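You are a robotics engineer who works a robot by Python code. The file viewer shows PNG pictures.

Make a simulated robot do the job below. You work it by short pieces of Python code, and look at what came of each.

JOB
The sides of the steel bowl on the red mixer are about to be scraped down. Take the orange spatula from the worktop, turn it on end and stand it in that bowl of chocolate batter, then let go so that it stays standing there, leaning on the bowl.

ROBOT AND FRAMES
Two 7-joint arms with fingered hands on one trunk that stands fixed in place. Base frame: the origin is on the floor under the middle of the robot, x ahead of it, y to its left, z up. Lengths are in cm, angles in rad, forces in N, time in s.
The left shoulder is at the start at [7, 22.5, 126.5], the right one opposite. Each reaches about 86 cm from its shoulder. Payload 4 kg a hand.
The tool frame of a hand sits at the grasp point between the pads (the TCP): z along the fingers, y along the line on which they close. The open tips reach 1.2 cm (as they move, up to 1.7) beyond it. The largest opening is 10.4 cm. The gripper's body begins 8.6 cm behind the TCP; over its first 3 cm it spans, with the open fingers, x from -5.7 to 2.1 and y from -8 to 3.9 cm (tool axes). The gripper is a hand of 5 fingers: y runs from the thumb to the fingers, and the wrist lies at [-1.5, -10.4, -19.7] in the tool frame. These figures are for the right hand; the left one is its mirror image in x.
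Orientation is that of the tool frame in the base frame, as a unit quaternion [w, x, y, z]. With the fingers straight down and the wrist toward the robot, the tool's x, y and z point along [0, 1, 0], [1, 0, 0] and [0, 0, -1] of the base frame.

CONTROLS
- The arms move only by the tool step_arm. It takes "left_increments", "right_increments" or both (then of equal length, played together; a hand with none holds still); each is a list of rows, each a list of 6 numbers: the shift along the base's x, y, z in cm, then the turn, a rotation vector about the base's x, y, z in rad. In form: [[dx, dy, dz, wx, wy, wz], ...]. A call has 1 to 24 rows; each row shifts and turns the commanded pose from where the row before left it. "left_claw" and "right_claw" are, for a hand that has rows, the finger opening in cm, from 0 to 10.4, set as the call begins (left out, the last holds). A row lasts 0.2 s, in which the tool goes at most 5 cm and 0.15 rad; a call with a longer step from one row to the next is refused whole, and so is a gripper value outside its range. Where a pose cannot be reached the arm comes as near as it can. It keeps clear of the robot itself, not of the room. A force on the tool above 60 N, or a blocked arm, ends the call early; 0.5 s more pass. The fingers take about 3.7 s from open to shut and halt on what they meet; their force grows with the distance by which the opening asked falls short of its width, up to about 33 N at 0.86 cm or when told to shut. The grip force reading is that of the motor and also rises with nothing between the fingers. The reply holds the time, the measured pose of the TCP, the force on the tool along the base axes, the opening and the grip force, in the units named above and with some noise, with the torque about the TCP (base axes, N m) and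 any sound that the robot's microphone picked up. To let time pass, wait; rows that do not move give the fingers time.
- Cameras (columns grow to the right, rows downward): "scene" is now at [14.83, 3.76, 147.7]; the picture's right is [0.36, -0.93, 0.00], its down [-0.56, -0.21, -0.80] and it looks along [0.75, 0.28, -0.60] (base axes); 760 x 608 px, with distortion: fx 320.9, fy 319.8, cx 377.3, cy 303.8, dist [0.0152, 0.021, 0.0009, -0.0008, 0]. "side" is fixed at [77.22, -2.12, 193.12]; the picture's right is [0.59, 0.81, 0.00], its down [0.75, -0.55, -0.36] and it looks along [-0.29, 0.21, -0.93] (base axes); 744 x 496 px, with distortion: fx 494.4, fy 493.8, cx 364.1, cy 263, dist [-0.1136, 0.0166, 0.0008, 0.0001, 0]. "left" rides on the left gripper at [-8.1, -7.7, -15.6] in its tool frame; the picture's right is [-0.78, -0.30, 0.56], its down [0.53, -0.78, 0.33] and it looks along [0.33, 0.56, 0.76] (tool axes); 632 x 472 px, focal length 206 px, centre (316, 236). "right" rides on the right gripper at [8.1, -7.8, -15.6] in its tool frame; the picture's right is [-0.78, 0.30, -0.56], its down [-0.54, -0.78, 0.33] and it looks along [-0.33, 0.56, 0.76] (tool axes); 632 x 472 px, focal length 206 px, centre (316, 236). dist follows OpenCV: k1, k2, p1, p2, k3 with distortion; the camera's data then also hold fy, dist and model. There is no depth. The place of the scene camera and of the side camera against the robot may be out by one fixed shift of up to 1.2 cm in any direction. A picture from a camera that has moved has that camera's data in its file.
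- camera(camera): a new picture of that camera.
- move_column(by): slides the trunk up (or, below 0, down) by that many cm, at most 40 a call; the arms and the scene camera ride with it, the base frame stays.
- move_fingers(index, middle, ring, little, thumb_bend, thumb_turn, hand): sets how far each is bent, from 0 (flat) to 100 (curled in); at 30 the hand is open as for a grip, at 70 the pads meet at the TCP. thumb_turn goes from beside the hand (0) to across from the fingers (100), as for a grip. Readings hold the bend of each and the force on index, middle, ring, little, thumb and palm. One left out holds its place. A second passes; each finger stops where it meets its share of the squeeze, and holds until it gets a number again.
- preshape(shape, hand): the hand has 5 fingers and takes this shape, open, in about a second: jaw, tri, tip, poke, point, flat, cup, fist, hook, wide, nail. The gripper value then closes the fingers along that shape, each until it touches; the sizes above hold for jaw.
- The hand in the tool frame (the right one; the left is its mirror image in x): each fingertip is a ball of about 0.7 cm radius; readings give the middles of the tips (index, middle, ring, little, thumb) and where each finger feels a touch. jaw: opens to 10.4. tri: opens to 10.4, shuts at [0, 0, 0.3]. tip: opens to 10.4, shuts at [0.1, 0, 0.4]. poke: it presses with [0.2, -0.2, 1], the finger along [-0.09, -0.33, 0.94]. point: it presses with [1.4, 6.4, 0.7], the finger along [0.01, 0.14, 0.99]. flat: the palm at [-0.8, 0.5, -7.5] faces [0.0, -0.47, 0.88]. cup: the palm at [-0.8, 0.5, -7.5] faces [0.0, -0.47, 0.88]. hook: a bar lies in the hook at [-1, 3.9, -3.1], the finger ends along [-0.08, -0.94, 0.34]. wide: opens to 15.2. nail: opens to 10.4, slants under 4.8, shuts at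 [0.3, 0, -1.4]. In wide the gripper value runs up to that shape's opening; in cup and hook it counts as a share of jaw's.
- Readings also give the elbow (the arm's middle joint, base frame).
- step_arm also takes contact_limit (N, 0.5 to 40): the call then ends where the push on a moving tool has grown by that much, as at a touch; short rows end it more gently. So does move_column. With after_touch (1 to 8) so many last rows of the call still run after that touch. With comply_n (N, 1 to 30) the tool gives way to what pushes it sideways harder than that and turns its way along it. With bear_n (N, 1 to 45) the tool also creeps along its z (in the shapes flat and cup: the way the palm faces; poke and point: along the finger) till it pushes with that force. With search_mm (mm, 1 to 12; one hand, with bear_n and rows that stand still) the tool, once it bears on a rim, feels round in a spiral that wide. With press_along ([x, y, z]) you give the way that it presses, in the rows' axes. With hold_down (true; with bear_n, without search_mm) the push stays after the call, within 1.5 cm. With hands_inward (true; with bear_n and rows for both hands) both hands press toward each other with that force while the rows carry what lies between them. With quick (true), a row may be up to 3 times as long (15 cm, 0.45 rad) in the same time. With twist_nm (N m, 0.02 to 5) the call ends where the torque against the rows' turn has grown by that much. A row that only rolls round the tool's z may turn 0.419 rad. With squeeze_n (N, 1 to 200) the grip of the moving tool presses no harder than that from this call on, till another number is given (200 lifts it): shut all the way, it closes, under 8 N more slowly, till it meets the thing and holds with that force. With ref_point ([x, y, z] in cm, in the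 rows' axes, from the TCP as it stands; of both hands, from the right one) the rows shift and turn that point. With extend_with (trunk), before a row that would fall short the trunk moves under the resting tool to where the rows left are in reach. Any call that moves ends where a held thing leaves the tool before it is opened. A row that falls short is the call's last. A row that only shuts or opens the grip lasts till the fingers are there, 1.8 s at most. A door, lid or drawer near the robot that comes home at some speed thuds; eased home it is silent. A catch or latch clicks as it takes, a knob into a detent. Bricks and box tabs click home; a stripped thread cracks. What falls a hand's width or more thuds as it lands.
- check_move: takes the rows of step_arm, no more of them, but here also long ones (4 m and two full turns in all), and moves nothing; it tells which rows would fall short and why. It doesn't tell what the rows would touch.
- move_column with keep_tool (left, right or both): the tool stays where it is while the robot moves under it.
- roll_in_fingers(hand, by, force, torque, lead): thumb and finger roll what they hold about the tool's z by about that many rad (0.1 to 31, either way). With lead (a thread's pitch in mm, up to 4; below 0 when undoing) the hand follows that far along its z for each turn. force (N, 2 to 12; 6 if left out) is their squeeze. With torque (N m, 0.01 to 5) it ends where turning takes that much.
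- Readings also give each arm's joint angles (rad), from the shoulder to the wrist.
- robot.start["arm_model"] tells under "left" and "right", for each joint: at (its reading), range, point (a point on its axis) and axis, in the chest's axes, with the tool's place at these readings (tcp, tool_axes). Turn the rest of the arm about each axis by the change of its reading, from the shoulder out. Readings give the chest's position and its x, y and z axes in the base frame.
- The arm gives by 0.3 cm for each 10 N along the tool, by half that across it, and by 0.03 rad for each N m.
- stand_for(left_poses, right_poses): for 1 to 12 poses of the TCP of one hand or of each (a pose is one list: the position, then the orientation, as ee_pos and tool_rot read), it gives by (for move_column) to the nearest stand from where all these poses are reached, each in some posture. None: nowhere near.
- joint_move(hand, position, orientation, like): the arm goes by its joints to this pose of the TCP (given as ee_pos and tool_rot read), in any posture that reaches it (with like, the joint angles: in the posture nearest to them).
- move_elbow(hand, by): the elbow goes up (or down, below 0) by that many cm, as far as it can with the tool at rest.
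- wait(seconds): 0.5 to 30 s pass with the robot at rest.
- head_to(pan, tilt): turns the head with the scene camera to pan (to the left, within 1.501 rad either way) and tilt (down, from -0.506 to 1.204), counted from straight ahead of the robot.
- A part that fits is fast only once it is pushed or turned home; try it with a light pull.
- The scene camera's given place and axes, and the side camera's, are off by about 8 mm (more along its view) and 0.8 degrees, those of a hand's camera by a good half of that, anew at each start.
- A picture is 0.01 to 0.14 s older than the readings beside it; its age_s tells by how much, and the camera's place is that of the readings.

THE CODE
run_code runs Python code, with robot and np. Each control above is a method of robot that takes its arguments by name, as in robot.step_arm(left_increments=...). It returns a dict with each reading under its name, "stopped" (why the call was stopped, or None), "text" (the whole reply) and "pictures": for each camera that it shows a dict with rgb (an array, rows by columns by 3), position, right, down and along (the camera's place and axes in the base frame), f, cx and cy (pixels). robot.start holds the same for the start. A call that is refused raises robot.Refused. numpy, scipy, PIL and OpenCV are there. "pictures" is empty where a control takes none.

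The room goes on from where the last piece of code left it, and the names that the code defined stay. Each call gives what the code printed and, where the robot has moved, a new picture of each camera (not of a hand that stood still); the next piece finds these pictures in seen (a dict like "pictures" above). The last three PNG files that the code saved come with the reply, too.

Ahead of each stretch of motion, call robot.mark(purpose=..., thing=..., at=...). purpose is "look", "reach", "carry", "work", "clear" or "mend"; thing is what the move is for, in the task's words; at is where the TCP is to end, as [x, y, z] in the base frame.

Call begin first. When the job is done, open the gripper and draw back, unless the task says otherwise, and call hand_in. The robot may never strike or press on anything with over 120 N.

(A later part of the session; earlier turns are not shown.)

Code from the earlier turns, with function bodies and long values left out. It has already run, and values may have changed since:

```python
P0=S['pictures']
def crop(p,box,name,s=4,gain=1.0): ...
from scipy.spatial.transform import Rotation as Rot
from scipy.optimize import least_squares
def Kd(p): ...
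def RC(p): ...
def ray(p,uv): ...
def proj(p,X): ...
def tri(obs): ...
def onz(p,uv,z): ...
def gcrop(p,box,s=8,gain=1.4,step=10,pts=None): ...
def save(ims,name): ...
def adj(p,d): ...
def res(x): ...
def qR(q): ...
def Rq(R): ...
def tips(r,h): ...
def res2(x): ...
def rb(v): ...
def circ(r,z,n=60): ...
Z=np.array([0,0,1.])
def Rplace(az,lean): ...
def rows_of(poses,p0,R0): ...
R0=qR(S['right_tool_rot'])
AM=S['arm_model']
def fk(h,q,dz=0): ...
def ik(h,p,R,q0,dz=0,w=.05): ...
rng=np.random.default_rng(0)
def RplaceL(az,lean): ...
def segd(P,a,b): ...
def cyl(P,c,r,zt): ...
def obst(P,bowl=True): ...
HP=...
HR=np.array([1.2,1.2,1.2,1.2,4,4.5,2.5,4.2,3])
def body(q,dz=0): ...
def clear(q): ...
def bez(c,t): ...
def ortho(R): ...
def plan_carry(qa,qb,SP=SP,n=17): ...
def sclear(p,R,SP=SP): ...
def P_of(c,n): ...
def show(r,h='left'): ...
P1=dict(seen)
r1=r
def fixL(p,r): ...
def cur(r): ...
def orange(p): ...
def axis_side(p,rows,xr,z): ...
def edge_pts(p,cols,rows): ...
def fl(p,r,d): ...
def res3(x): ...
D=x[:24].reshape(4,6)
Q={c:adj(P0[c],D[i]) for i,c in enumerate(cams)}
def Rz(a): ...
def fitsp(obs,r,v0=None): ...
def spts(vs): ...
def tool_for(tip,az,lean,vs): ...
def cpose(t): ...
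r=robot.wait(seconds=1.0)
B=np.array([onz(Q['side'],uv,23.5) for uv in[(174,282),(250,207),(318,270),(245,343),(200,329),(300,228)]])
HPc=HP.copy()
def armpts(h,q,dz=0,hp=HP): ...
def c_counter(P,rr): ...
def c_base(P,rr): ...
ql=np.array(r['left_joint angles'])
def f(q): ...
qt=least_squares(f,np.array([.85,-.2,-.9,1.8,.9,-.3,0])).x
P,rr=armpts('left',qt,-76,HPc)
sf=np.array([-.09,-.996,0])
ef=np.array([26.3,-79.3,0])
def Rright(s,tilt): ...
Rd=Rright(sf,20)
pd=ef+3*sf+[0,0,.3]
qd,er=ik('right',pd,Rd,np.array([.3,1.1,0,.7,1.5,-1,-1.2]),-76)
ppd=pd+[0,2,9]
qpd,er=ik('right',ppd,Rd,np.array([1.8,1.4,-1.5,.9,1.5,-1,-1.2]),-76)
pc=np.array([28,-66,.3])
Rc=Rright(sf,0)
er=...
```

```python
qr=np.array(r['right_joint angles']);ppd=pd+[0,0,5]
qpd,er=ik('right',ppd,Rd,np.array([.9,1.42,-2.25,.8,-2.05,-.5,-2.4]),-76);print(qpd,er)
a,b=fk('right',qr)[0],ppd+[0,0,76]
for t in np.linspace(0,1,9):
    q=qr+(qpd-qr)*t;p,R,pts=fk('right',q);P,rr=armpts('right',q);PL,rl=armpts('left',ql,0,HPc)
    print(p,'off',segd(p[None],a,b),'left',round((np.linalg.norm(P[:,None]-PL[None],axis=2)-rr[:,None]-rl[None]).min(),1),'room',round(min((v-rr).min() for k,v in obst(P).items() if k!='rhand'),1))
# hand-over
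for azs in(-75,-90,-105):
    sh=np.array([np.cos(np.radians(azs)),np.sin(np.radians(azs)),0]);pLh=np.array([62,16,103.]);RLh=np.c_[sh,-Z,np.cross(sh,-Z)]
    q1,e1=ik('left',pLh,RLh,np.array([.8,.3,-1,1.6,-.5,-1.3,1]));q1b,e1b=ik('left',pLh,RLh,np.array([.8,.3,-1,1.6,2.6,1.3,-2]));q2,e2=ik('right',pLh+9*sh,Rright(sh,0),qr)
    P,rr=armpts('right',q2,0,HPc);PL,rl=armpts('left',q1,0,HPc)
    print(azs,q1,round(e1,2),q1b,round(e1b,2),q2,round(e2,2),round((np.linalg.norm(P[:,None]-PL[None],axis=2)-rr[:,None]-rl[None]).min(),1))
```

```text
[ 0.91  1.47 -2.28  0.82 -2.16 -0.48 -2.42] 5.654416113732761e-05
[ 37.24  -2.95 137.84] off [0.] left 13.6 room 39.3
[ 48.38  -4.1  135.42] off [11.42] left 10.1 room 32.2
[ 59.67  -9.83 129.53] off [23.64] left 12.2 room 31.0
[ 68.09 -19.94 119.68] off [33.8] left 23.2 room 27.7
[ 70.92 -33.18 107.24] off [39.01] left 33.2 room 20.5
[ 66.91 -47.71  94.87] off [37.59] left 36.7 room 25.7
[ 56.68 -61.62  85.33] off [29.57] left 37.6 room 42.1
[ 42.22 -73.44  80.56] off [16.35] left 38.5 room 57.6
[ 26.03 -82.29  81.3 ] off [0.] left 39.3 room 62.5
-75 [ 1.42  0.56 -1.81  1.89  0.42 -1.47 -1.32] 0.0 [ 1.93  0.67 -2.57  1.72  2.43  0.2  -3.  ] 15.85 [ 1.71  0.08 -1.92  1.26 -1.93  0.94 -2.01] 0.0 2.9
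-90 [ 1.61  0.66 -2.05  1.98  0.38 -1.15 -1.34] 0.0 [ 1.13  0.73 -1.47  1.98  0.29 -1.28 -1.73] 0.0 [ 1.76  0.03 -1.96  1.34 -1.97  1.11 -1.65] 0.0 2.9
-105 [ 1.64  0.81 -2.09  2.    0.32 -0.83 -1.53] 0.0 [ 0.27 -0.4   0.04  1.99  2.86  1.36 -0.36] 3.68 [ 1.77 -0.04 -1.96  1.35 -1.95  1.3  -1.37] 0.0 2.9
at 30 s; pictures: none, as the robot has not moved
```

```python
def plan_simple(h,qa,qb,dz=0,n=15,wr=.1,wq=.25):
    ts=np.linspace(0,1,n);rg=np.array(AM[h]['range'])
    def f(v):
        c=[qa,v[:7],v[7:],qb];qs=[bez(c,t) for t in ts];B=[fk(h,q,dz) for q in qs];out=[]
        for i in range(1,n):
            out+=list((B[i][0]-B[i-1][0])/4)+list(Rot.from_matrix(B[i][1]@B[i-1][1].T).as_rotvec()/wr)+list((qs[i]-qs[i-1])/wq)
            out+=list(20*np.maximum(0,qs[i]-(rg[:,1]-.2)))+list(20*np.maximum(0,rg[:,0]+.2-qs[i]))
        return np.array(out)
    v=least_squares(f,np.r_[qa+(qb-qa)/3,qa+(qb-qa)*2/3],max_nfev=25).x
    return [qa,v[:7],v[7:],qb]
def curR(r): return np.array(r['right_ee_pos']),qR(r['right_tool_rot'])
cR=plan_simple('right',qr,qpd)
for t in np.linspace(0,1,11):
    q=bez(cR,t);p,R,pts=fk('right',q);P,rr=armpts('right',q);PL,rl=armpts('left',ql,0,HPc)
    print(q,p,round((np.linalg.norm(P[:,None]-PL[None],axis=2)-rr[:,None]-rl[None]).min(),1))
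def PR(c,n,dz=0): return [(fk('right',bez(c,t),dz)[0],ortho(fk('right',bez(c,t),dz)[1])) for t in np.linspace(0,1,n+1)[1:]]
pr,Rr=curR(r);up=np.array([0,0,76.])
print(robot.check_move(right_increments=rows_of(PR(cR,20)+[(pd+up,Rd),(pd+up-24*sf,Rd),(pd+up-15*sf,Rc)],pr,Rr))['text'])
print(robot.check_move(right_increments=rows_of([(ppd+up,Rd),(pd+up,Rd),(pd+up-24*sf,Rd),(pd+up-15*sf,Rc)],pr,Rr))['text'])
```

```text
[ 2.5   0.45 -1.48  1.88 -1.26  1.69 -1.67] [ 37.24  -2.95 137.84] 13.6
[ 2.3   0.74 -1.51  2.04 -1.43  1.68 -1.84] [ 42.48 -13.02 131.53] 16.0
[ 2.12  1.   -1.56  2.13 -1.6   1.61 -2.01] [ 45.31 -21.41 124.43] 21.8
[ 1.96  1.24 -1.61  2.18 -1.77  1.48 -2.18] [ 46.63 -28.72 117.53] 24.0
[ 1.82  1.43 -1.67  2.16 -1.92  1.3  -2.34] [ 47.06 -35.74 111.02] 28.4
[ 1.68  1.57 -1.74  2.09 -2.04  1.07 -2.47] [ 46.63 -43.12 104.63] 34.6
[ 1.55  1.67 -1.82  1.95 -2.15  0.81 -2.57] [ 44.89 -51.1   98.12] 40.1
[ 1.41  1.72 -1.91  1.76 -2.22  0.52 -2.62] [ 41.28 -59.52  91.61] 40.3
[ 1.26  1.7  -2.02  1.51 -2.25  0.2  -2.62] [ 35.75 -68.    85.85] 40.2
[ 1.1   1.62 -2.14  1.2  -2.23 -0.13 -2.56] [ 29.56 -76.02  82.17] 39.9
[ 0.91  1.47 -2.28  0.82 -2.16 -0.48 -2.42] [ 26.03 -82.29  81.3 ] 39.3
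right hand would fall short: row 22 (row 22: joint 7 at its end (1 is at the shoulder); short by 17.1 cm and 0.0 rad; another posture of the arm reaches the last pose; with extend_with the robot looks for a place from which the rows are in reach)
right fingertips at the last pose, as now bent (base frame): [[33.2, -67.3, 76.1], [33.2, -69.0, 76.0], [33.0, -70.7, 76.4], [32.7, -72.2, 78.3], [21.5, -66.8, 76.2]]
right hand would fall short: row 1, 2, 3, 4 (row 1: joint 4 at its end (1 is at the shoulder); short by 72.9 cm and 0.262 rad; another posture of the arm reaches the last pose; with extend_with the robot looks for a place from which the rows are in reach)
right fingertips at the last pose, as now bent (base frame): [[33.2, -67.3, 76.1], [33.2, -69.0, 76.0], [33.0, -70.7, 76.4], [32.7, -72.2, 78.3], [21.5, -66.9, 76.2]]
at 30 s; pictures: scene, side
```

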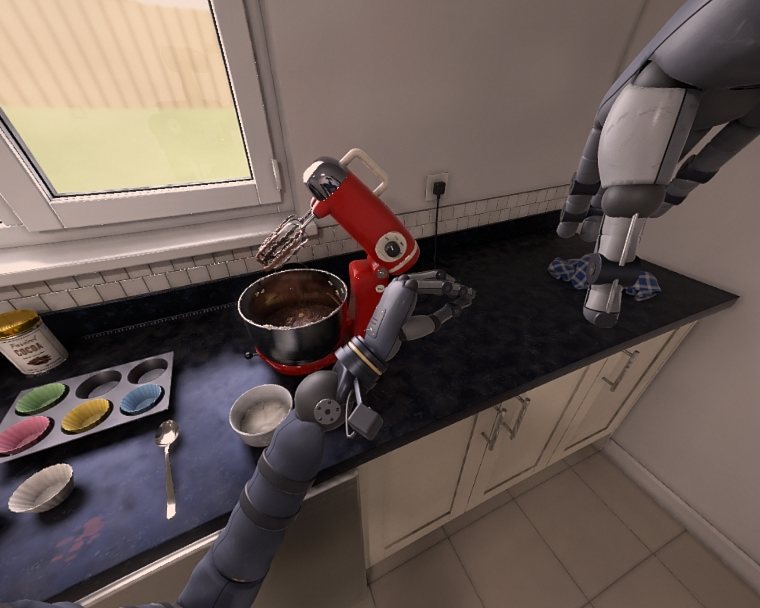

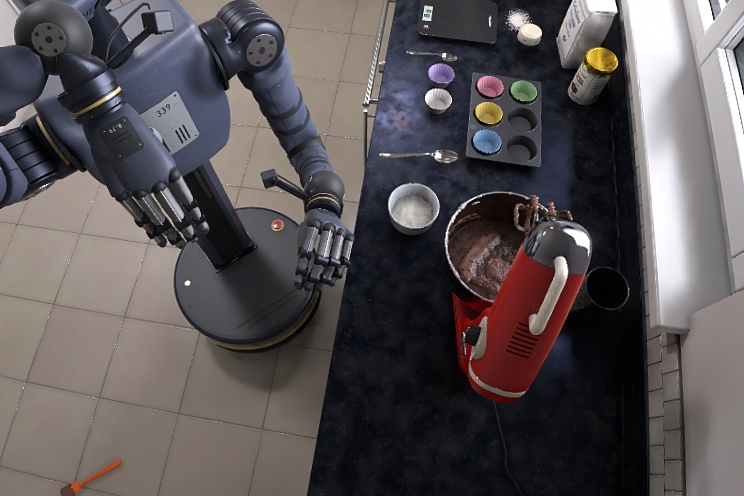

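```python
def even(h,c,n,dz=0,wr=33):
    ts=np.linspace(0,1,200);B=[fk(h,bez(c,t),dz) for t in ts]
    ds=[max(np.linalg.norm(B[i+1][0]-B[i][0]),wr*np.linalg.norm(Rot.from_matrix(B[i+1][1]@B[i][1].T).as_rotvec())) for i in range(199)]
    L=np.r_[0,np.cumsum(ds)];tt=np.interp(np.linspace(0,L[-1],n+1)[1:],L,ts)
    return [(fk(h,bez(c,t),dz)[0],ortho(fk(h,bez(c,t),dz)[1])) for t in tt]
rows=rows_of(even('right',cR,24),pr,Rr);a=np.array(rows);print(np.linalg.norm(a[:,:3],axis=1).max(),np.linalg.norm(a[:,3:],axis=1).max())
c=robot.check_move(right_increments=rows);print(c['text'])
if 'every row is in reach' in c['text'] and np.linalg.norm(a[:,:3],axis=1).max()<5:
    robot.mark(purpose='mend',thing='orange spatula',at=[float(v) for v in ppd])
    r=robot.step_arm(right_increments=rows,right_claw=4.5);show(r,'right')
    r=robot.head_to(pan=-1.25,tilt=.8)
```

```text
4.3904956112993645 0.040535972987750524
every row is in reach
right fingertips at the last pose, as now bent (base frame): [[31.8, -82.4, 80.9], [31.8, -84.0, 81.4], [31.7, -85.5, 82.3], [31.4, -86.2, 84.6], [20.1, -81.9, 81.2]]
stopped None t 35.0
  right_ee_pos [26.04, -82.44, 81.5]
  right_tool_rot [0.118, 0.726, 0.665, -0.128]
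  right_wrist_force [-0.7, -0.5, -0.3]
  right_torque [-0.03, 0.01, -0.01]
  right_gripper_width 4.48
  right_gripper_force 0.1
  right_shape jaw
  right_bend [52.0, 53.0, 53.0, 53.0, 52.0, 100.0]
  right_finger forces [0.0, 0.0, 0.1, 0.0, 0.0, 0.1]
  right_fingertips [[0.51, 2.95, 0.42], [-1.05, 3.03, 0.41], [-2.68, 3.08, 0.04], [-4.19, 3.26, -1.17], [-0.03, -2.95, 0.3]]
  right_joint angles [0.867, 1.478, -2.208, 0.824, -2.196, -0.473, -2.405]
  right_elbow [9.63, -55.29, 122.33]
  chest position [0.08, 0.07, 126.48]
at 37 s; pictures: scene, right, side
```

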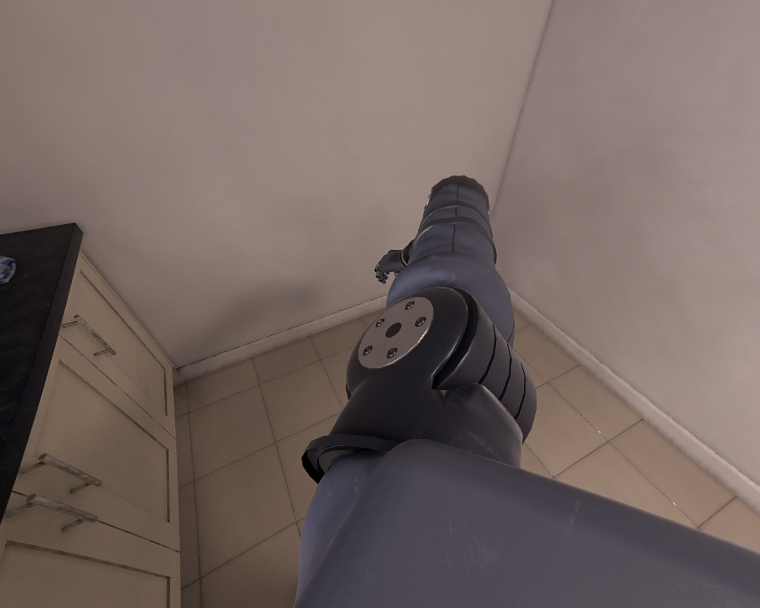

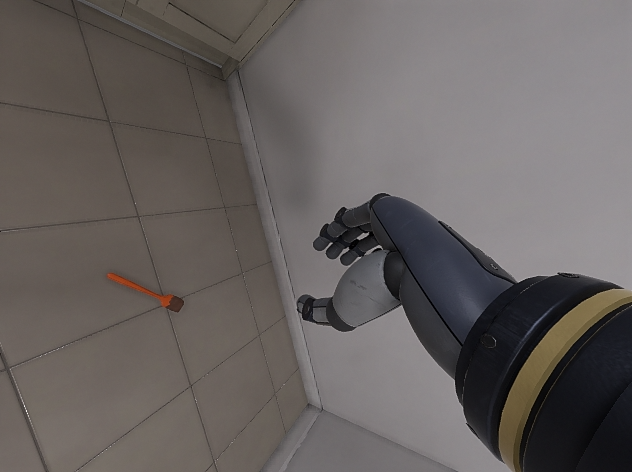

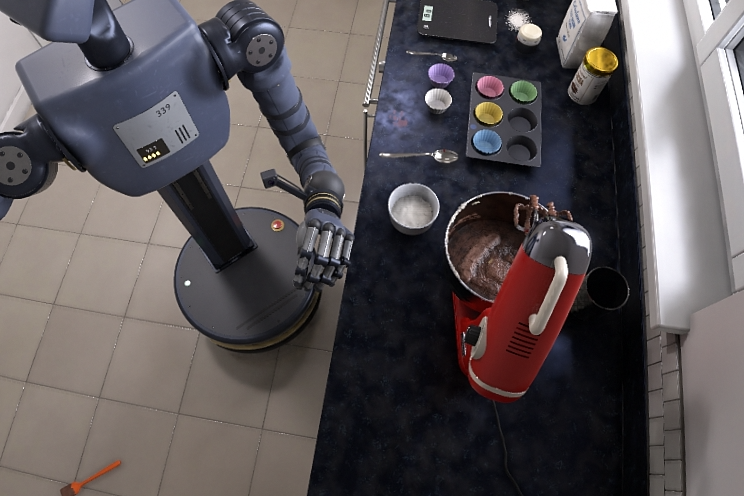

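```python
P13=dict(seen);r13=r
pt,Rt,_=fk('left',qt)
robot.mark(purpose='mend',thing='orange spatula',at=[float(v) for v in pt])
r=robot.joint_move(hand='left',position=[float(v) for v in pt],orientation=Rq(ortho(Rt)),like=[float(v) for v in qt]);show(r)
P,rr=armpts('left',np.array(r['left_joint angles']),-76,HPc);print(c_counter(P,rr),c_base(P,rr))
def fixR(p,r):
    R=qR(r['right_tool_rot'])@R0.T
    return adj(p,np.r_[R@D[3,:3],R@D[3,3:]])
for uv in[(107.5,275),(161,299.5),(183,306.5)]:print(onz(fixR(P13['right'],r13),uv,.5))
```

```text
stopped None t 41.3
  left_ee_pos [45.72, -11.95, 145.39]
  left_tool_rot [0.707, 0.668, 0.151, 0.178]
  left_wrist_force [-0.1, 0.2, -0.1]
  left_torque [-0.02, 0.02, -0.01]
  left_gripper_width 0.02
  left_gripper_force 2.5
  left_shape jaw
  left_bend [69.0, 71.0, 71.0, 71.0, 70.0, 100.0]
  left_finger forces [0.0, 0.0, 0.0, 0.0, 0.1, 0.0]
  left_fingertips [[-0.54, 0.58, 0.51], [1.1, 0.38, 0.36], [2.81, 0.35, 0.04], [4.31, 0.51, -1.29], [0.04, -0.32, 0.21]]
  left_joint angles [2.122, 0.456, -1.918, 2.056, -0.869, -1.042, 2.738]
  left_elbow [33.2, 35.3, 142.06]
  chest position [0.11, 0.03, 126.44]
[ 18.49  15.16  13.12  17.86  11.74   9.99  14.64   8.72  18.86   6.95
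   3.53   0.11  -3.31  -7.02 -10.84  -3.92   2.7    9.12] [50.04 51.04 50.95 45.75 46.57 40.51 40.31 35.13 33.34 30.8  32.41 34.32
 36.54 38.77 41.26 34.98 29.06 23.86]
[ 25.53 -78.65   0.5 ]
[ 23.84 -96.03   0.5 ]
[  23.98 -104.24    0.5 ]
at 41 s; pictures: scene, left, side
```

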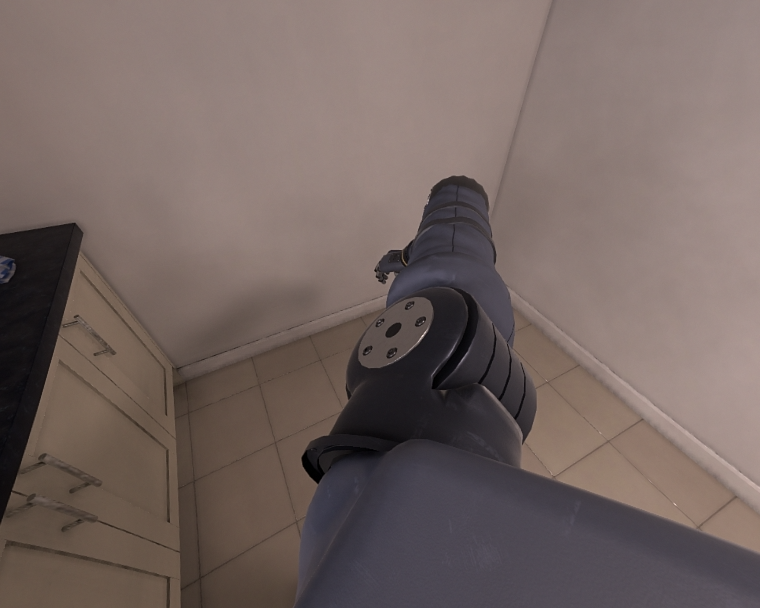

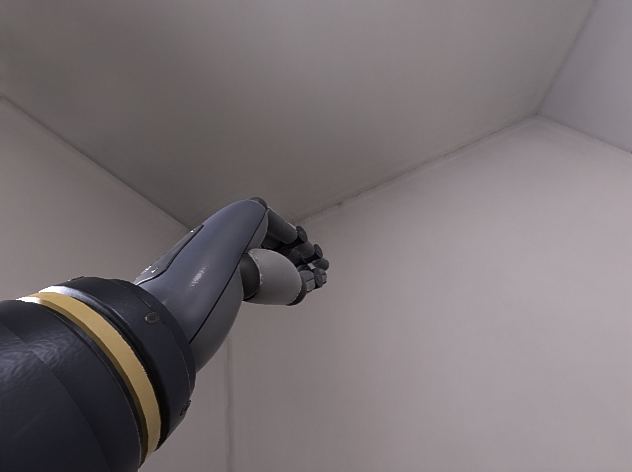

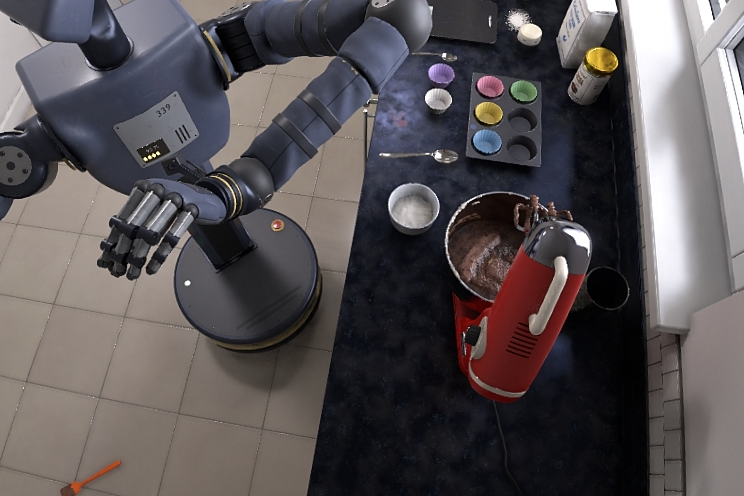

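```python
ql=np.array(r['left_joint angles']);pt,Rt,_=fk('left',ql);Rt=ortho(Rt)
def ik_el(h,p,R,q0,ez,dz=0):
    rg=np.array(AM[h]['range'])
    def f(q):
        pp,RR,pts=fk(h,q,dz);return np.r_[5*(pp-p),100*Rot.from_matrix(RR@R.T).as_rotvec(),.3*(pts[3][2]-ez),.02*(q-q0)]
    s=least_squares(f,np.clip(q0,rg[:,0]+.01,rg[:,1]-.01),bounds=(rg[:,0],rg[:,1]),max_nfev=60);return s.x
for zs in([146,150,153,154.5,155.5,156.2],[136,130,124,118,112,108,106,105]):
    q=ql.copy()
    for ez in zs:
        q=ik_el('left',pt,Rt,q,ez);P,rr=armpts('left',q,-76,HPc);print(q,fk('left',q)[2][3],round(c_counter(P,rr).min(),1),round(c_base(P,rr).min(),1))
```

```text
[ 2.28  0.39 -2.09  2.06 -0.83 -1.17  2.86] [ 31.43  33.49 146.  ] -8.1 24.9
[ 2.43  0.29 -2.26  2.06 -0.78 -1.3   3.  ] [ 28.92  30.49 150.  ] -4.2 25.9
[ 2.44  0.28 -2.26  2.06 -0.77 -1.31  3.  ] [ 28.8   30.34 150.16] -4.0 25.9
[ 2.44  0.28 -2.27  2.06 -0.77 -1.31  3.  ] [ 28.78  30.32 150.19] -4.0 25.9
[ 2.44  0.28 -2.27  2.06 -0.77 -1.31  3.  ] [ 28.77  30.31 150.2 ] -4.0 25.9
[ 2.44  0.28 -2.27  2.06 -0.77 -1.31  3.  ] [ 28.76  30.3  150.21] -4.0 25.9
[ 1.9   0.5  -1.68  2.06 -0.89 -0.88  2.57] [ 35.43  36.68 136.  ] -13.2 22.4
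[ 1.68  0.5  -1.44  2.06 -0.87 -0.72  2.39] [ 36.8   36.64 130.  ] -14.1 21.0
[ 1.47  0.45 -1.21  2.06 -0.8  -0.56  2.16] [ 37.49  35.32 124.  ] -13.7 19.4
[ 1.26  0.36 -0.99  2.06 -0.6  -0.42  1.8 ] [ 37.44  32.58 118.  ] -11.7 17.6
[ 1.07  0.2  -0.77  2.06 -0.11 -0.33  1.12] [ 36.35  27.86 112.  ] -7.6 14.0
[ 0.93  0.04 -0.61  2.06  0.41 -0.36  0.44] [ 34.52  22.63 108.  ] -2.6 9.4
[ 0.84 -0.1  -0.51  2.06  0.66 -0.45  0.07] [ 32.72  18.33 106.  ] 1.7 6.2
[ 0.78 -0.22 -0.42  2.06  0.79 -0.55 -0.16] [ 30.9   14.45 105.  ] 5.7 2.8
at 41 s; pictures: none, as the robot has not moved
```

```python
def f(q):
    P,rr=armpts('left',q,0,HPc);hd=np.linalg.norm(P-[3,0,148],axis=1)-rr-14
    return np.r_[q-ql,.03*(fk('left',q)[0]-pt),np.maximum(0,8-c_counter(P,rr)),np.maximum(0,5-hd)[:12],10*max(0,0.-q[1]),10*max(0,q[0]-2.75),10*max(0,q[6]-2.3),10*max(0,q[3]-2.15)]
qt=least_squares(f,np.array([2.7,.05,-2.1,1.9,-.8,-1,2.2])).x
P,rr=armpts('left',qt,0,HPc);print(qt,fk('left',qt)[0],fk('left',qt)[2][[3,5]],c_counter(P,rr).min())
cT=[ql,ql+(qt-ql)/3,ql+(qt-ql)*2/3,qt]
rows=rows_of(even('left',cT,8),*cur(r));print(np.array(rows));print(robot.check_move(left_increments=rows)['text'])
```

```text
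[ 2.75  0.01 -2.26  1.98 -0.74 -1.04  2.3 ] [ 40.6  -22.1  145.28] [[ 20.86  21.32 156.51]
 [ 34.3   -1.29 140.  ]] 7.96588186086641
[[-1.19 -2.12  0.18  0.09 -0.1   0.03]
 [-1.11 -1.86  0.01  0.08 -0.1   0.03]
 [-0.91 -1.59 -0.09  0.08 -0.1   0.03]
 [-0.72 -1.34 -0.13  0.07 -0.1   0.04]
 [-0.53 -1.11 -0.12  0.07 -0.11  0.04]
 [-0.36 -0.9  -0.08  0.07 -0.11  0.04]
 [-0.21 -0.71  0.    0.06 -0.11  0.04]
 [-0.08 -0.53  0.11  0.06 -0.11  0.04]]
every row is in reach
left fingertips at the last pose, as now bent (base frame): [[40.4, -23.1, 145.1], [41.1, -22.2, 146.4], [41.3, -21.3, 147.9], [40.9, -19.8, 149.1], [40.9, -22.1, 145.1]]
at 41 s; pictures: scene, side
```

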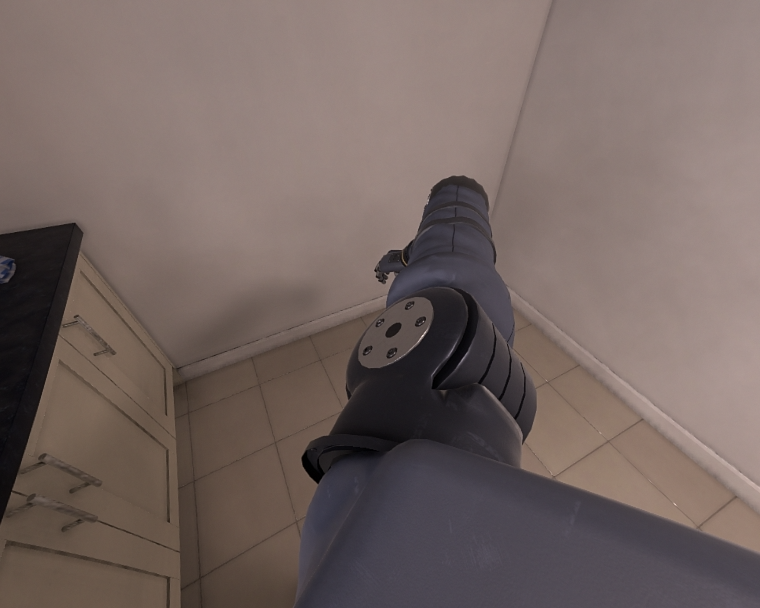

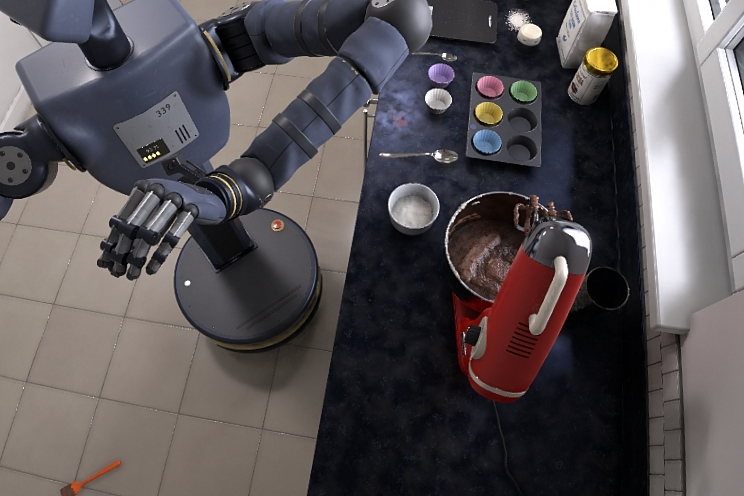

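```python
robot.mark(purpose='mend',thing='orange spatula',at=[40.6,-22.1,145.3])
r=robot.step_arm(left_increments=rows,left_claw=4.5);print(r['stopped'],r['left_elbow'],r['left_joint angles'])
if r['left_elbow'][0]+r['left_elbow'][1]>46:
    r=robot.move_elbow(hand='left',by=float(156.3-r['left_elbow'][2]))
show(r)
P,rr=armpts('left',np.array(r['left_joint angles']),-76,HP);print(c_counter(P,rr),c_base(P,rr).min())
```

```text
None [27.98, 26.95, 151.62] [2.464, 0.188, -1.99, 1.972, -0.756, -0.785, 1.977]
stopped None t 44.5
  left_ee_pos [40.53, -22.21, 145.18]
  left_tool_rot [0.457, 0.681, -0.092, 0.564]
  left_wrist_force [0.7, -0.1, -0.4]
  left_torque [0.0, 0.02, -0.01]
  left_gripper_width 4.36
  left_gripper_force 0.0
  left_shape jaw
  left_bend [52.0, 53.0, 53.0, 53.0, 54.0, 100.0]
  left_finger forces [0.0, 0.0, 0.1, 0.0, 0.1, 0.0]
  left_fingertips [[-0.62, 2.84, 0.4], [1.16, 2.98, 0.37], [2.83, 2.98, 0.03], [4.3, 3.13, -1.17], [-0.04, -3.03, 0.27]]
  left_joint angles [2.716, 0.035, -2.234, 1.972, -0.75, -1.002, 2.271]
  left_elbow [21.61, 22.18, 156.27]
  chest position [0.14, 0.01, 126.44]
[34.03 32.34 31.24 23.56 27.48 22.6  22.93 18.48 24.06 15.11 13.57 12.03
 10.49  8.65  6.71  9.24 11.47 13.5 ] 27.369824344789976
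at 44 s; pictures: scene, left, side
```

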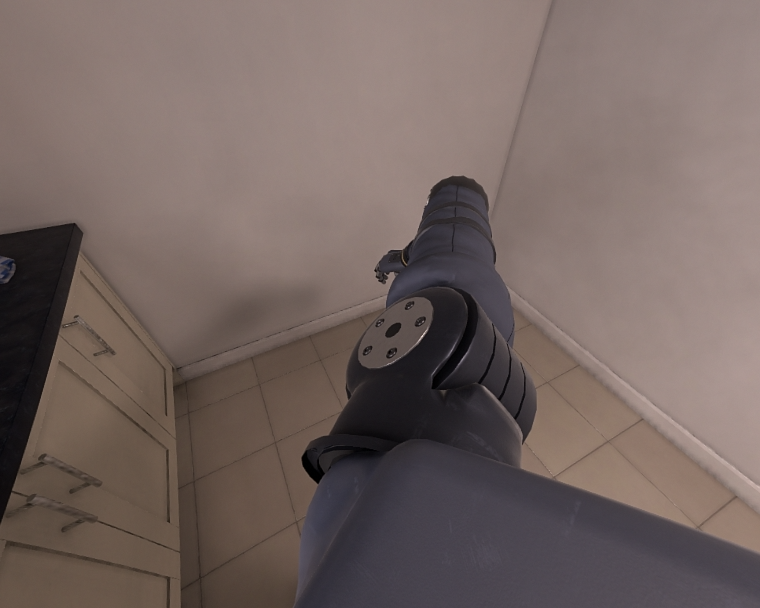

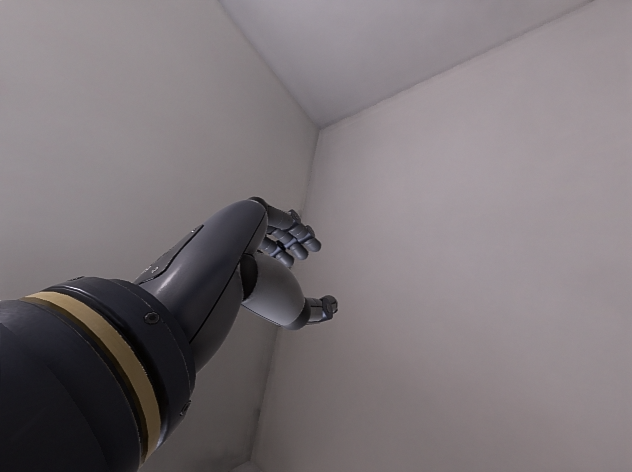

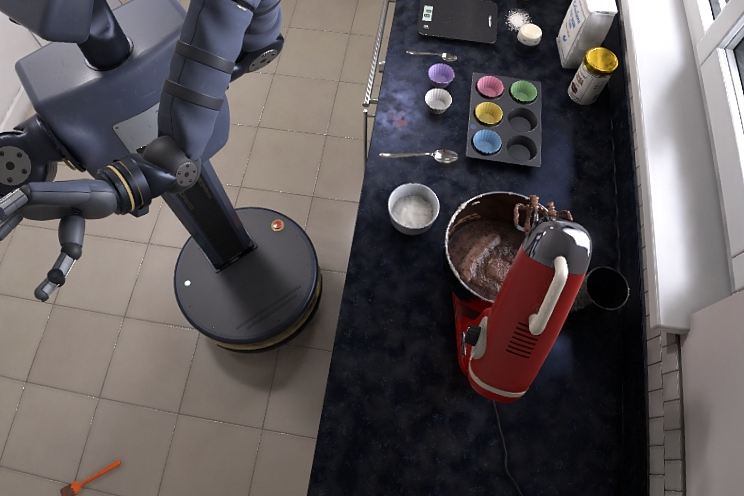

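```python
robot.mark(purpose='mend',thing='orange spatula',at=[26.0,-82.4,6.0])
r=robot.preshape(shape='nail',hand='right');show(r,'right')
r=robot.move_column(by=-40);print(r['stopped'],r['left_elbow'],r['right_ee_pos'],r['left_wrist_force'])
if r['stopped'] is None and r['left_elbow'][0]+r['left_elbow'][1]<47:
    r=robot.move_column(by=-35.5);show(r,'right');print(r['left_elbow'])
```

```text
stopped None t 45.4
  right_ee_pos [26.13, -82.46, 81.35]
  right_tool_rot [0.117, 0.727, 0.664, -0.128]
  right_wrist_force [0.3, -0.4, -0.2]
  right_torque [0.02, -0.02, 0.01]
  right_gripper_width 9.1
  right_gripper_force 0.1
  right_shape nail
  right_bend [31.0, 90.0, 94.0, 92.0, 35.0, 98.0]
  right_finger forces [0.0, 0.0, 0.0, 0.0, 0.1, 0.1]
  right_fingertips [[0.0, 5.75, 0.13], [-0.94, -0.37, -4.18], [-2.53, -0.64, -5.26], [-3.7, -0.76, -5.57], [-0.01, -5.88, 0.09]]
  right_joint angles [0.867, 1.477, -2.21, 0.824, -2.187, -0.471, -2.412]
  right_elbow [9.9, -55.09, 122.72]
  chest position [0.11, -0.0, 126.44]
None [21.52, 22.12, 116.03] [26.07, -82.34, 41.45] [-0.3, 0.1, 0.2]
stopped None t 55.9
  right_ee_pos [26.08, -82.29, 5.93]
  right_tool_rot [0.117, 0.727, 0.664, -0.13]
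  right_wrist_force [0.5, 0.4, 0.0]
  right_torque [0.0, 0.02, 0.0]
  right_gripper_width 9.3
  right_gripper_force 0.1
  right_shape nail
  right_bend [31.0, 93.0, 95.0, 96.0, 33.0, 97.0]
  right_finger forces [0.0, 0.1, 0.0, 0.0, 0.0, 0.0]
  right_fingertips [[0.0, 5.75, 0.13], [-0.88, -0.31, -4.76], [-2.52, -0.7, -5.52], [-3.54, -0.8, -6.19], [-0.06, -6.01, 0.24]]
  right_joint angles [0.805, 1.487, -2.122, 0.831, -2.222, -0.461, -2.4]
  right_elbow [9.49, -55.07, 47.09]
  chest position [0.02, 0.13, 50.95]
[21.64, 22.52, 80.42]
at 56 s; pictures: scene, right, left, side
```

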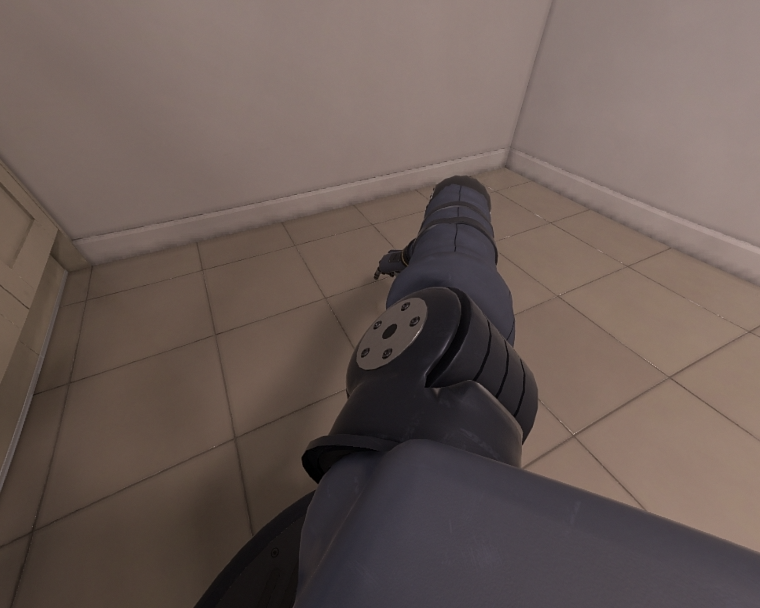

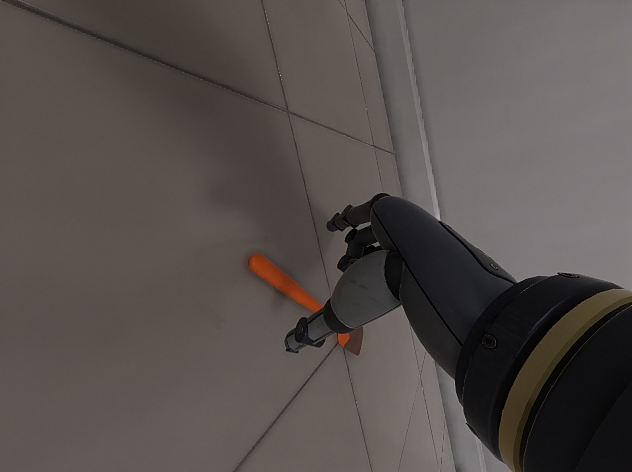

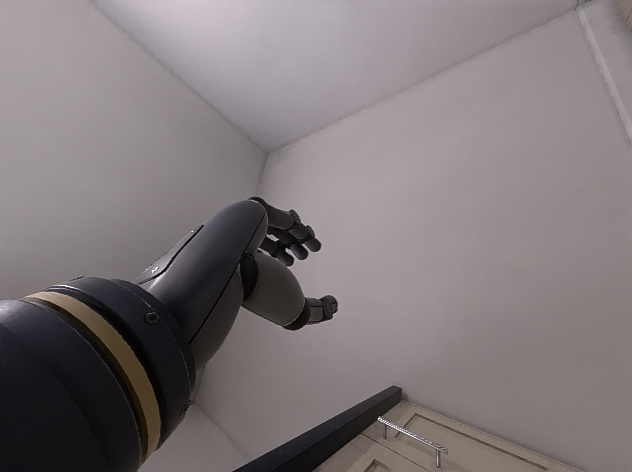

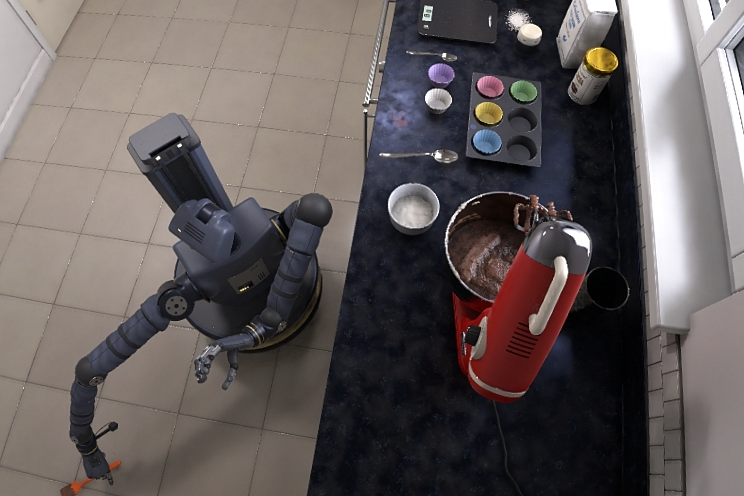

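```python
P14=dict(seen);r14=r;rc=fixR(P14['right'],r14);pr,Rr=curR(r)
save(gcrop(P14['right'],(230,190,380,370),6,gain=1.8,pts=proj(rc,tips(r14,'right'))),'a.png')
def handle_fit(pic,cam,box,z=.5,thr=35):
    m=orange(pic);x0,y0,x1,y1=box;vv,uu=np.nonzero(m[y0:y1,x0:x1]>thr)
    X=np.array([onz(cam,(u+x0,v+y0),z) for u,v in zip(uu,vv)]);return X
for cam in(rc,P14['right']):
    X=handle_fit(P14['right'],cam,(240,245,325,320));print('end y',X[:,1].max())
    for y in(-80,-82,-84,-86,-88):
        k=abs(X[:,1]-y)<.3;print(y,X[k,0].min(),X[k,0].max(),X[k,0].mean())
```

```text
end y -78.37277005739057
-80 24.96734827589431 26.84817233752691 25.877734842332046
-82 24.803697954535156 26.65333490491929 25.696675395033015
-84 24.689585461627775 26.437537952793633 25.566230449231877
-86 24.551174385133475 26.19720716727703 25.372902201574696
-88 24.4571978815397 26.02575270950157 25.230317834884683
end y -78.46958783886939
-80 25.231919121670515 27.110416661248575 26.150354982052722
-82 25.105349782223556 26.927056403993447 25.993800781542657
-84 25.00456216208343 26.72373567434393 25.834594057795428
-86 24.848975016933487 26.504056466681394 25.65397558504975
-88 24.799385708861426 26.334092828333084 25.56152295862999
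at 56 s; pictures: a.png
```

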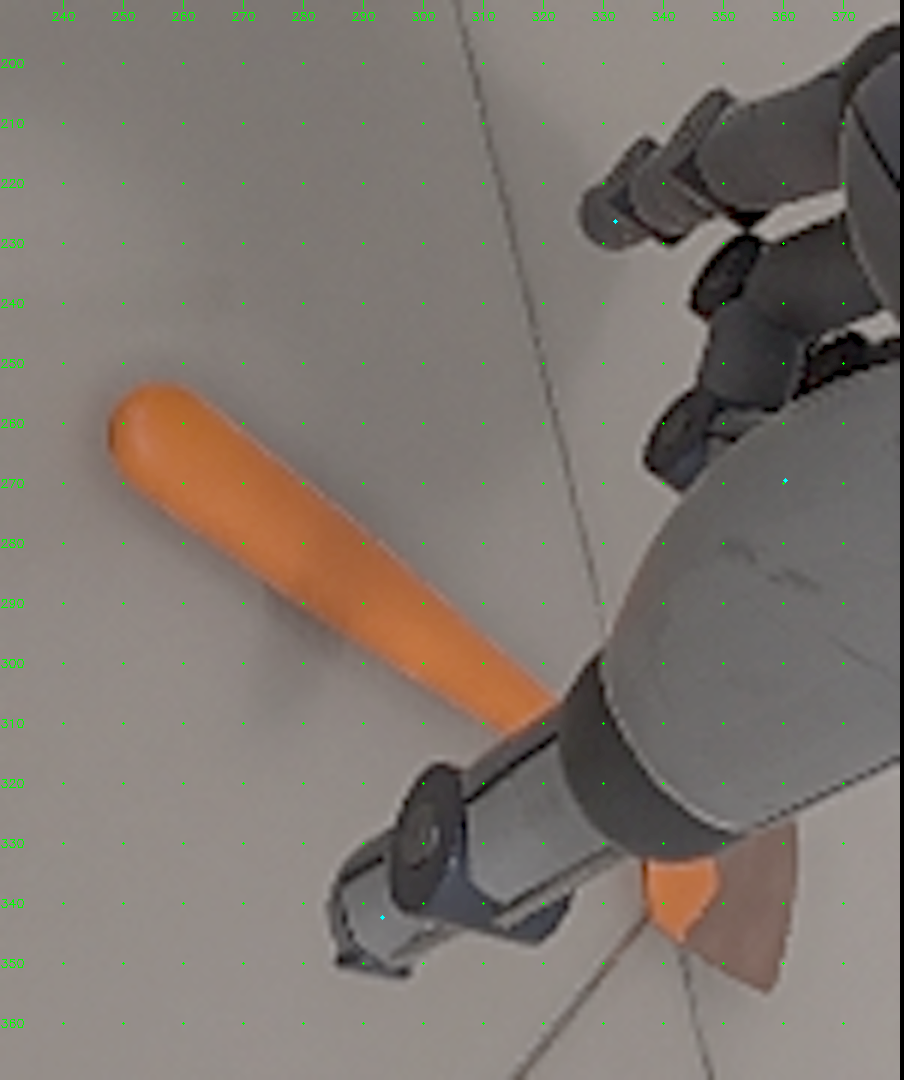

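```python
sf=np.array([-.08,-.997,0]);sf/=np.linalg.norm(sf);ef=np.array([26.08,-78.4,0]);Rd=Rright(sf,20)
pd=ef+3.2*sf+[0,0,.0]
def lin(p0,R0,p1,R1,n):
    w=Rot.from_matrix(R1@R0.T).as_rotvec()
    return [(p0+(p1-p0)*t,Rot.from_rotvec(w*t).as_matrix()@R0) for t in np.linspace(0,1,n+1)[1:]]
for L in(16,20):
  for tl in(20,10):
    e2=pd-L*sf+[0,0,1];pcm=ef-L*sf+12*sf
    poses=[(pd,Rd)]+lin(pd,Rd,e2,Rright(sf,tl),10)+lin(e2,Rright(sf,tl),pcm+[0,0,3],Rright(sf,0),6)+[(pcm,Rright(sf,0))]
    print(L,tl,robot.check_move(right_increments=rows_of(poses,pr,Rr))['text'].split('\n')[0])
robot.mark(purpose='mend',thing='orange spatula',at=[float(v) for v in pd])
r=robot.step_arm(right_increments=rows_of(lin(pr,Rr,pd+[0,0,3],Rd,12),pr,Rr),right_claw=3.0);show(r,'right')
```

```text
16 20 every row is in reach
16 10 every row is in reach
20 20 right hand would fall short: row 14, 15, 16, 17 (row 14: joint 1, 7 at its end (1 is at the shoulder); short by 0.6 cm and 0.035 rad; another posture of the arm reaches the last pose; with extend_with the robot looks for a place from which the rows are in reach)
20 10 right hand would fall short: row 13, 14, 15, 16, 17 (row 13: joint 1, 7 at its end (1 is at the shoulder); short by 1.6 cm and 0.035 rad; another posture of the arm reaches the last pose; with extend_with the robot looks for a place from which the rows are in reach)
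stopped None t 60.9
  right_ee_pos [25.94, -81.73, 3.16]
  right_tool_rot [0.12, 0.724, 0.667, -0.127]
  right_wrist_force [0.4, -0.1, 0.1]
  right_torque [-0.03, -0.01, 0.01]
  right_gripper_width 2.98
  right_gripper_force 0.0
  right_shape nail
  right_bend [70.0, 93.0, 95.0, 96.0, 50.0, 100.0]
  right_finger forces [0.0, 0.0, 0.1, 0.1, 0.0, 0.0]
  right_fingertips [[0.27, 2.22, -1.3], [-0.94, -0.25, -4.82], [-2.41, -0.66, -5.4], [-3.74, -0.77, -6.15], [0.24, -2.28, -1.49]]
  right_joint angles [0.686, 1.405, -2.114, 0.764, -2.054, -0.51, -2.485]
  right_elbow [10.48, -54.88, 44.7]
  chest position [0.03, 0.13, 50.95]
at 61 s; pictures: scene, right, side
```

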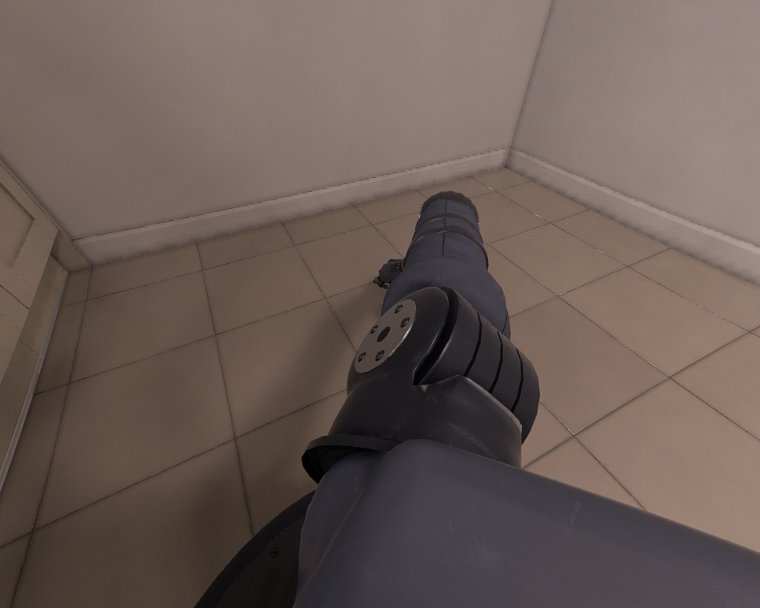

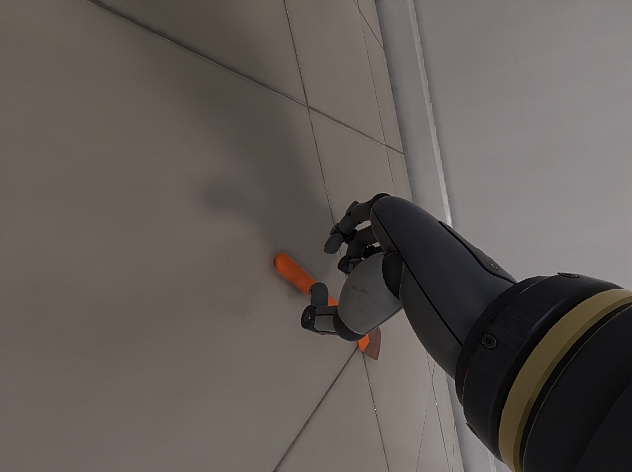

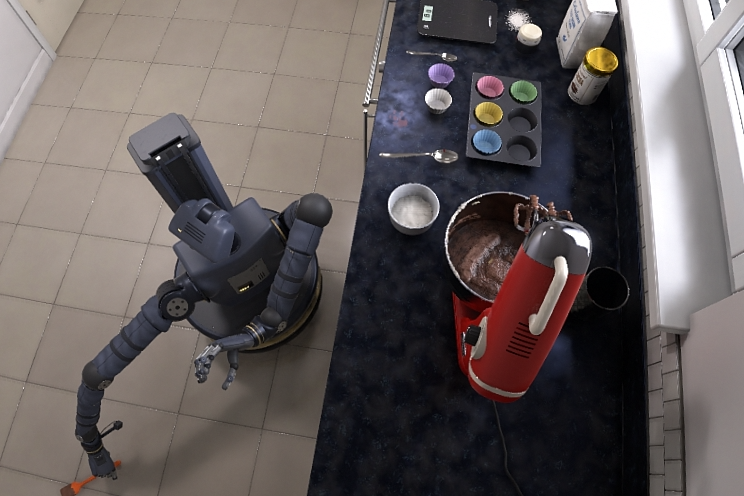

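```python
P15=dict(seen);r15=r;rc=fixR(P15['right'],r15);pr,Rr=curR(r);TT=tips(r15,'right');print(TT)
mid=(TT[0]+TT[4])/2;dn=TT[[0,4]].copy();dn[:,2]=.6
save(gcrop(P15['right'],(260,190,400,370),6,gain=2.0,pts=np.vstack([proj(rc,TT),proj(rc,dn),proj(rc,[np.r_[mid[:2],.6]+sf*t for t in range(-3,6)])])),'a.png')
```

```text
[[ 28.2  -81.21   4.3 ]
 [ 25.73 -80.93   8.01]
 [ 25.22 -82.08   9.06]
 [ 25.03 -83.06  10.22]
 [ 23.72 -80.81   4.47]]
at 61 s; pictures: a.png
```

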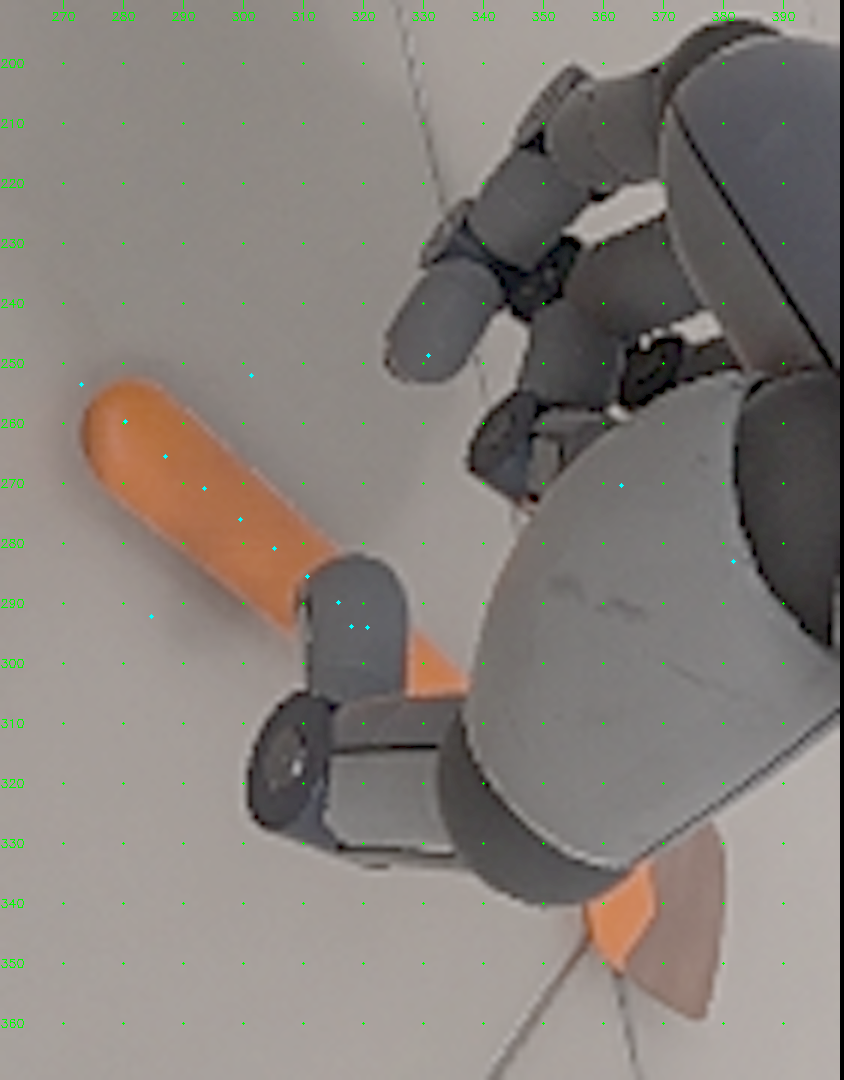

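```python
r=robot.step_arm(right_increments=[[-.04,-.1,-.55,0,0,0]]*5+[[0,0,-.2,0,0,0]]*8,contact_limit=2.5);show(r,'right');print(tips(r,'right')[[0,4]])
p=robot.camera(camera='right')['pictures']['right']
save(gcrop(p,(280,190,420,370),6,gain=2.0,pts=proj(fixR(p,r),tips(r,'right'))),'a.png')
```

```text
stopped stopped in row 11 (right hand): the force on the tool changed by as much as was asked; the commanded pose now lies on the row's line, as far along as the tool got t 63.8
  right_ee_pos [25.78, -81.97, -0.46]
  right_tool_rot [0.12, 0.724, 0.667, -0.127]
  right_wrist_force [-0.2, 0.5, 0.7]
  right_torque [0.0, -0.03, -0.03]
  right_gripper_width 3.03
  right_gripper_force 0.0
  right_shape nail
  right_bend [70.0, 93.0, 95.0, 96.0, 50.0, 100.0]
  right_finger forces [1.5, 0.1, 0.0, 0.0, 0.0, 0.1]
  right_fingertips [[0.27, 2.22, -1.3], [-0.94, -0.25, -4.82], [-2.41, -0.66, -5.4], [-3.74, -0.77, -6.15], [0.24, -2.28, -1.49]]
  right_touch [[0.64, 1.84, -0.73], None, None, None, None]
  right_joint angles [0.497, 1.223, -2.128, 0.487, -1.955, -0.614, -2.377]
  right_elbow [12.32, -52.77, 39.31]
  chest position [0.02, 0.14, 50.95]
[[ 28.04 -81.45   0.68]
 [ 23.56 -81.05   0.85]]
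at 64 s; pictures: scene, right, side, a.png
```

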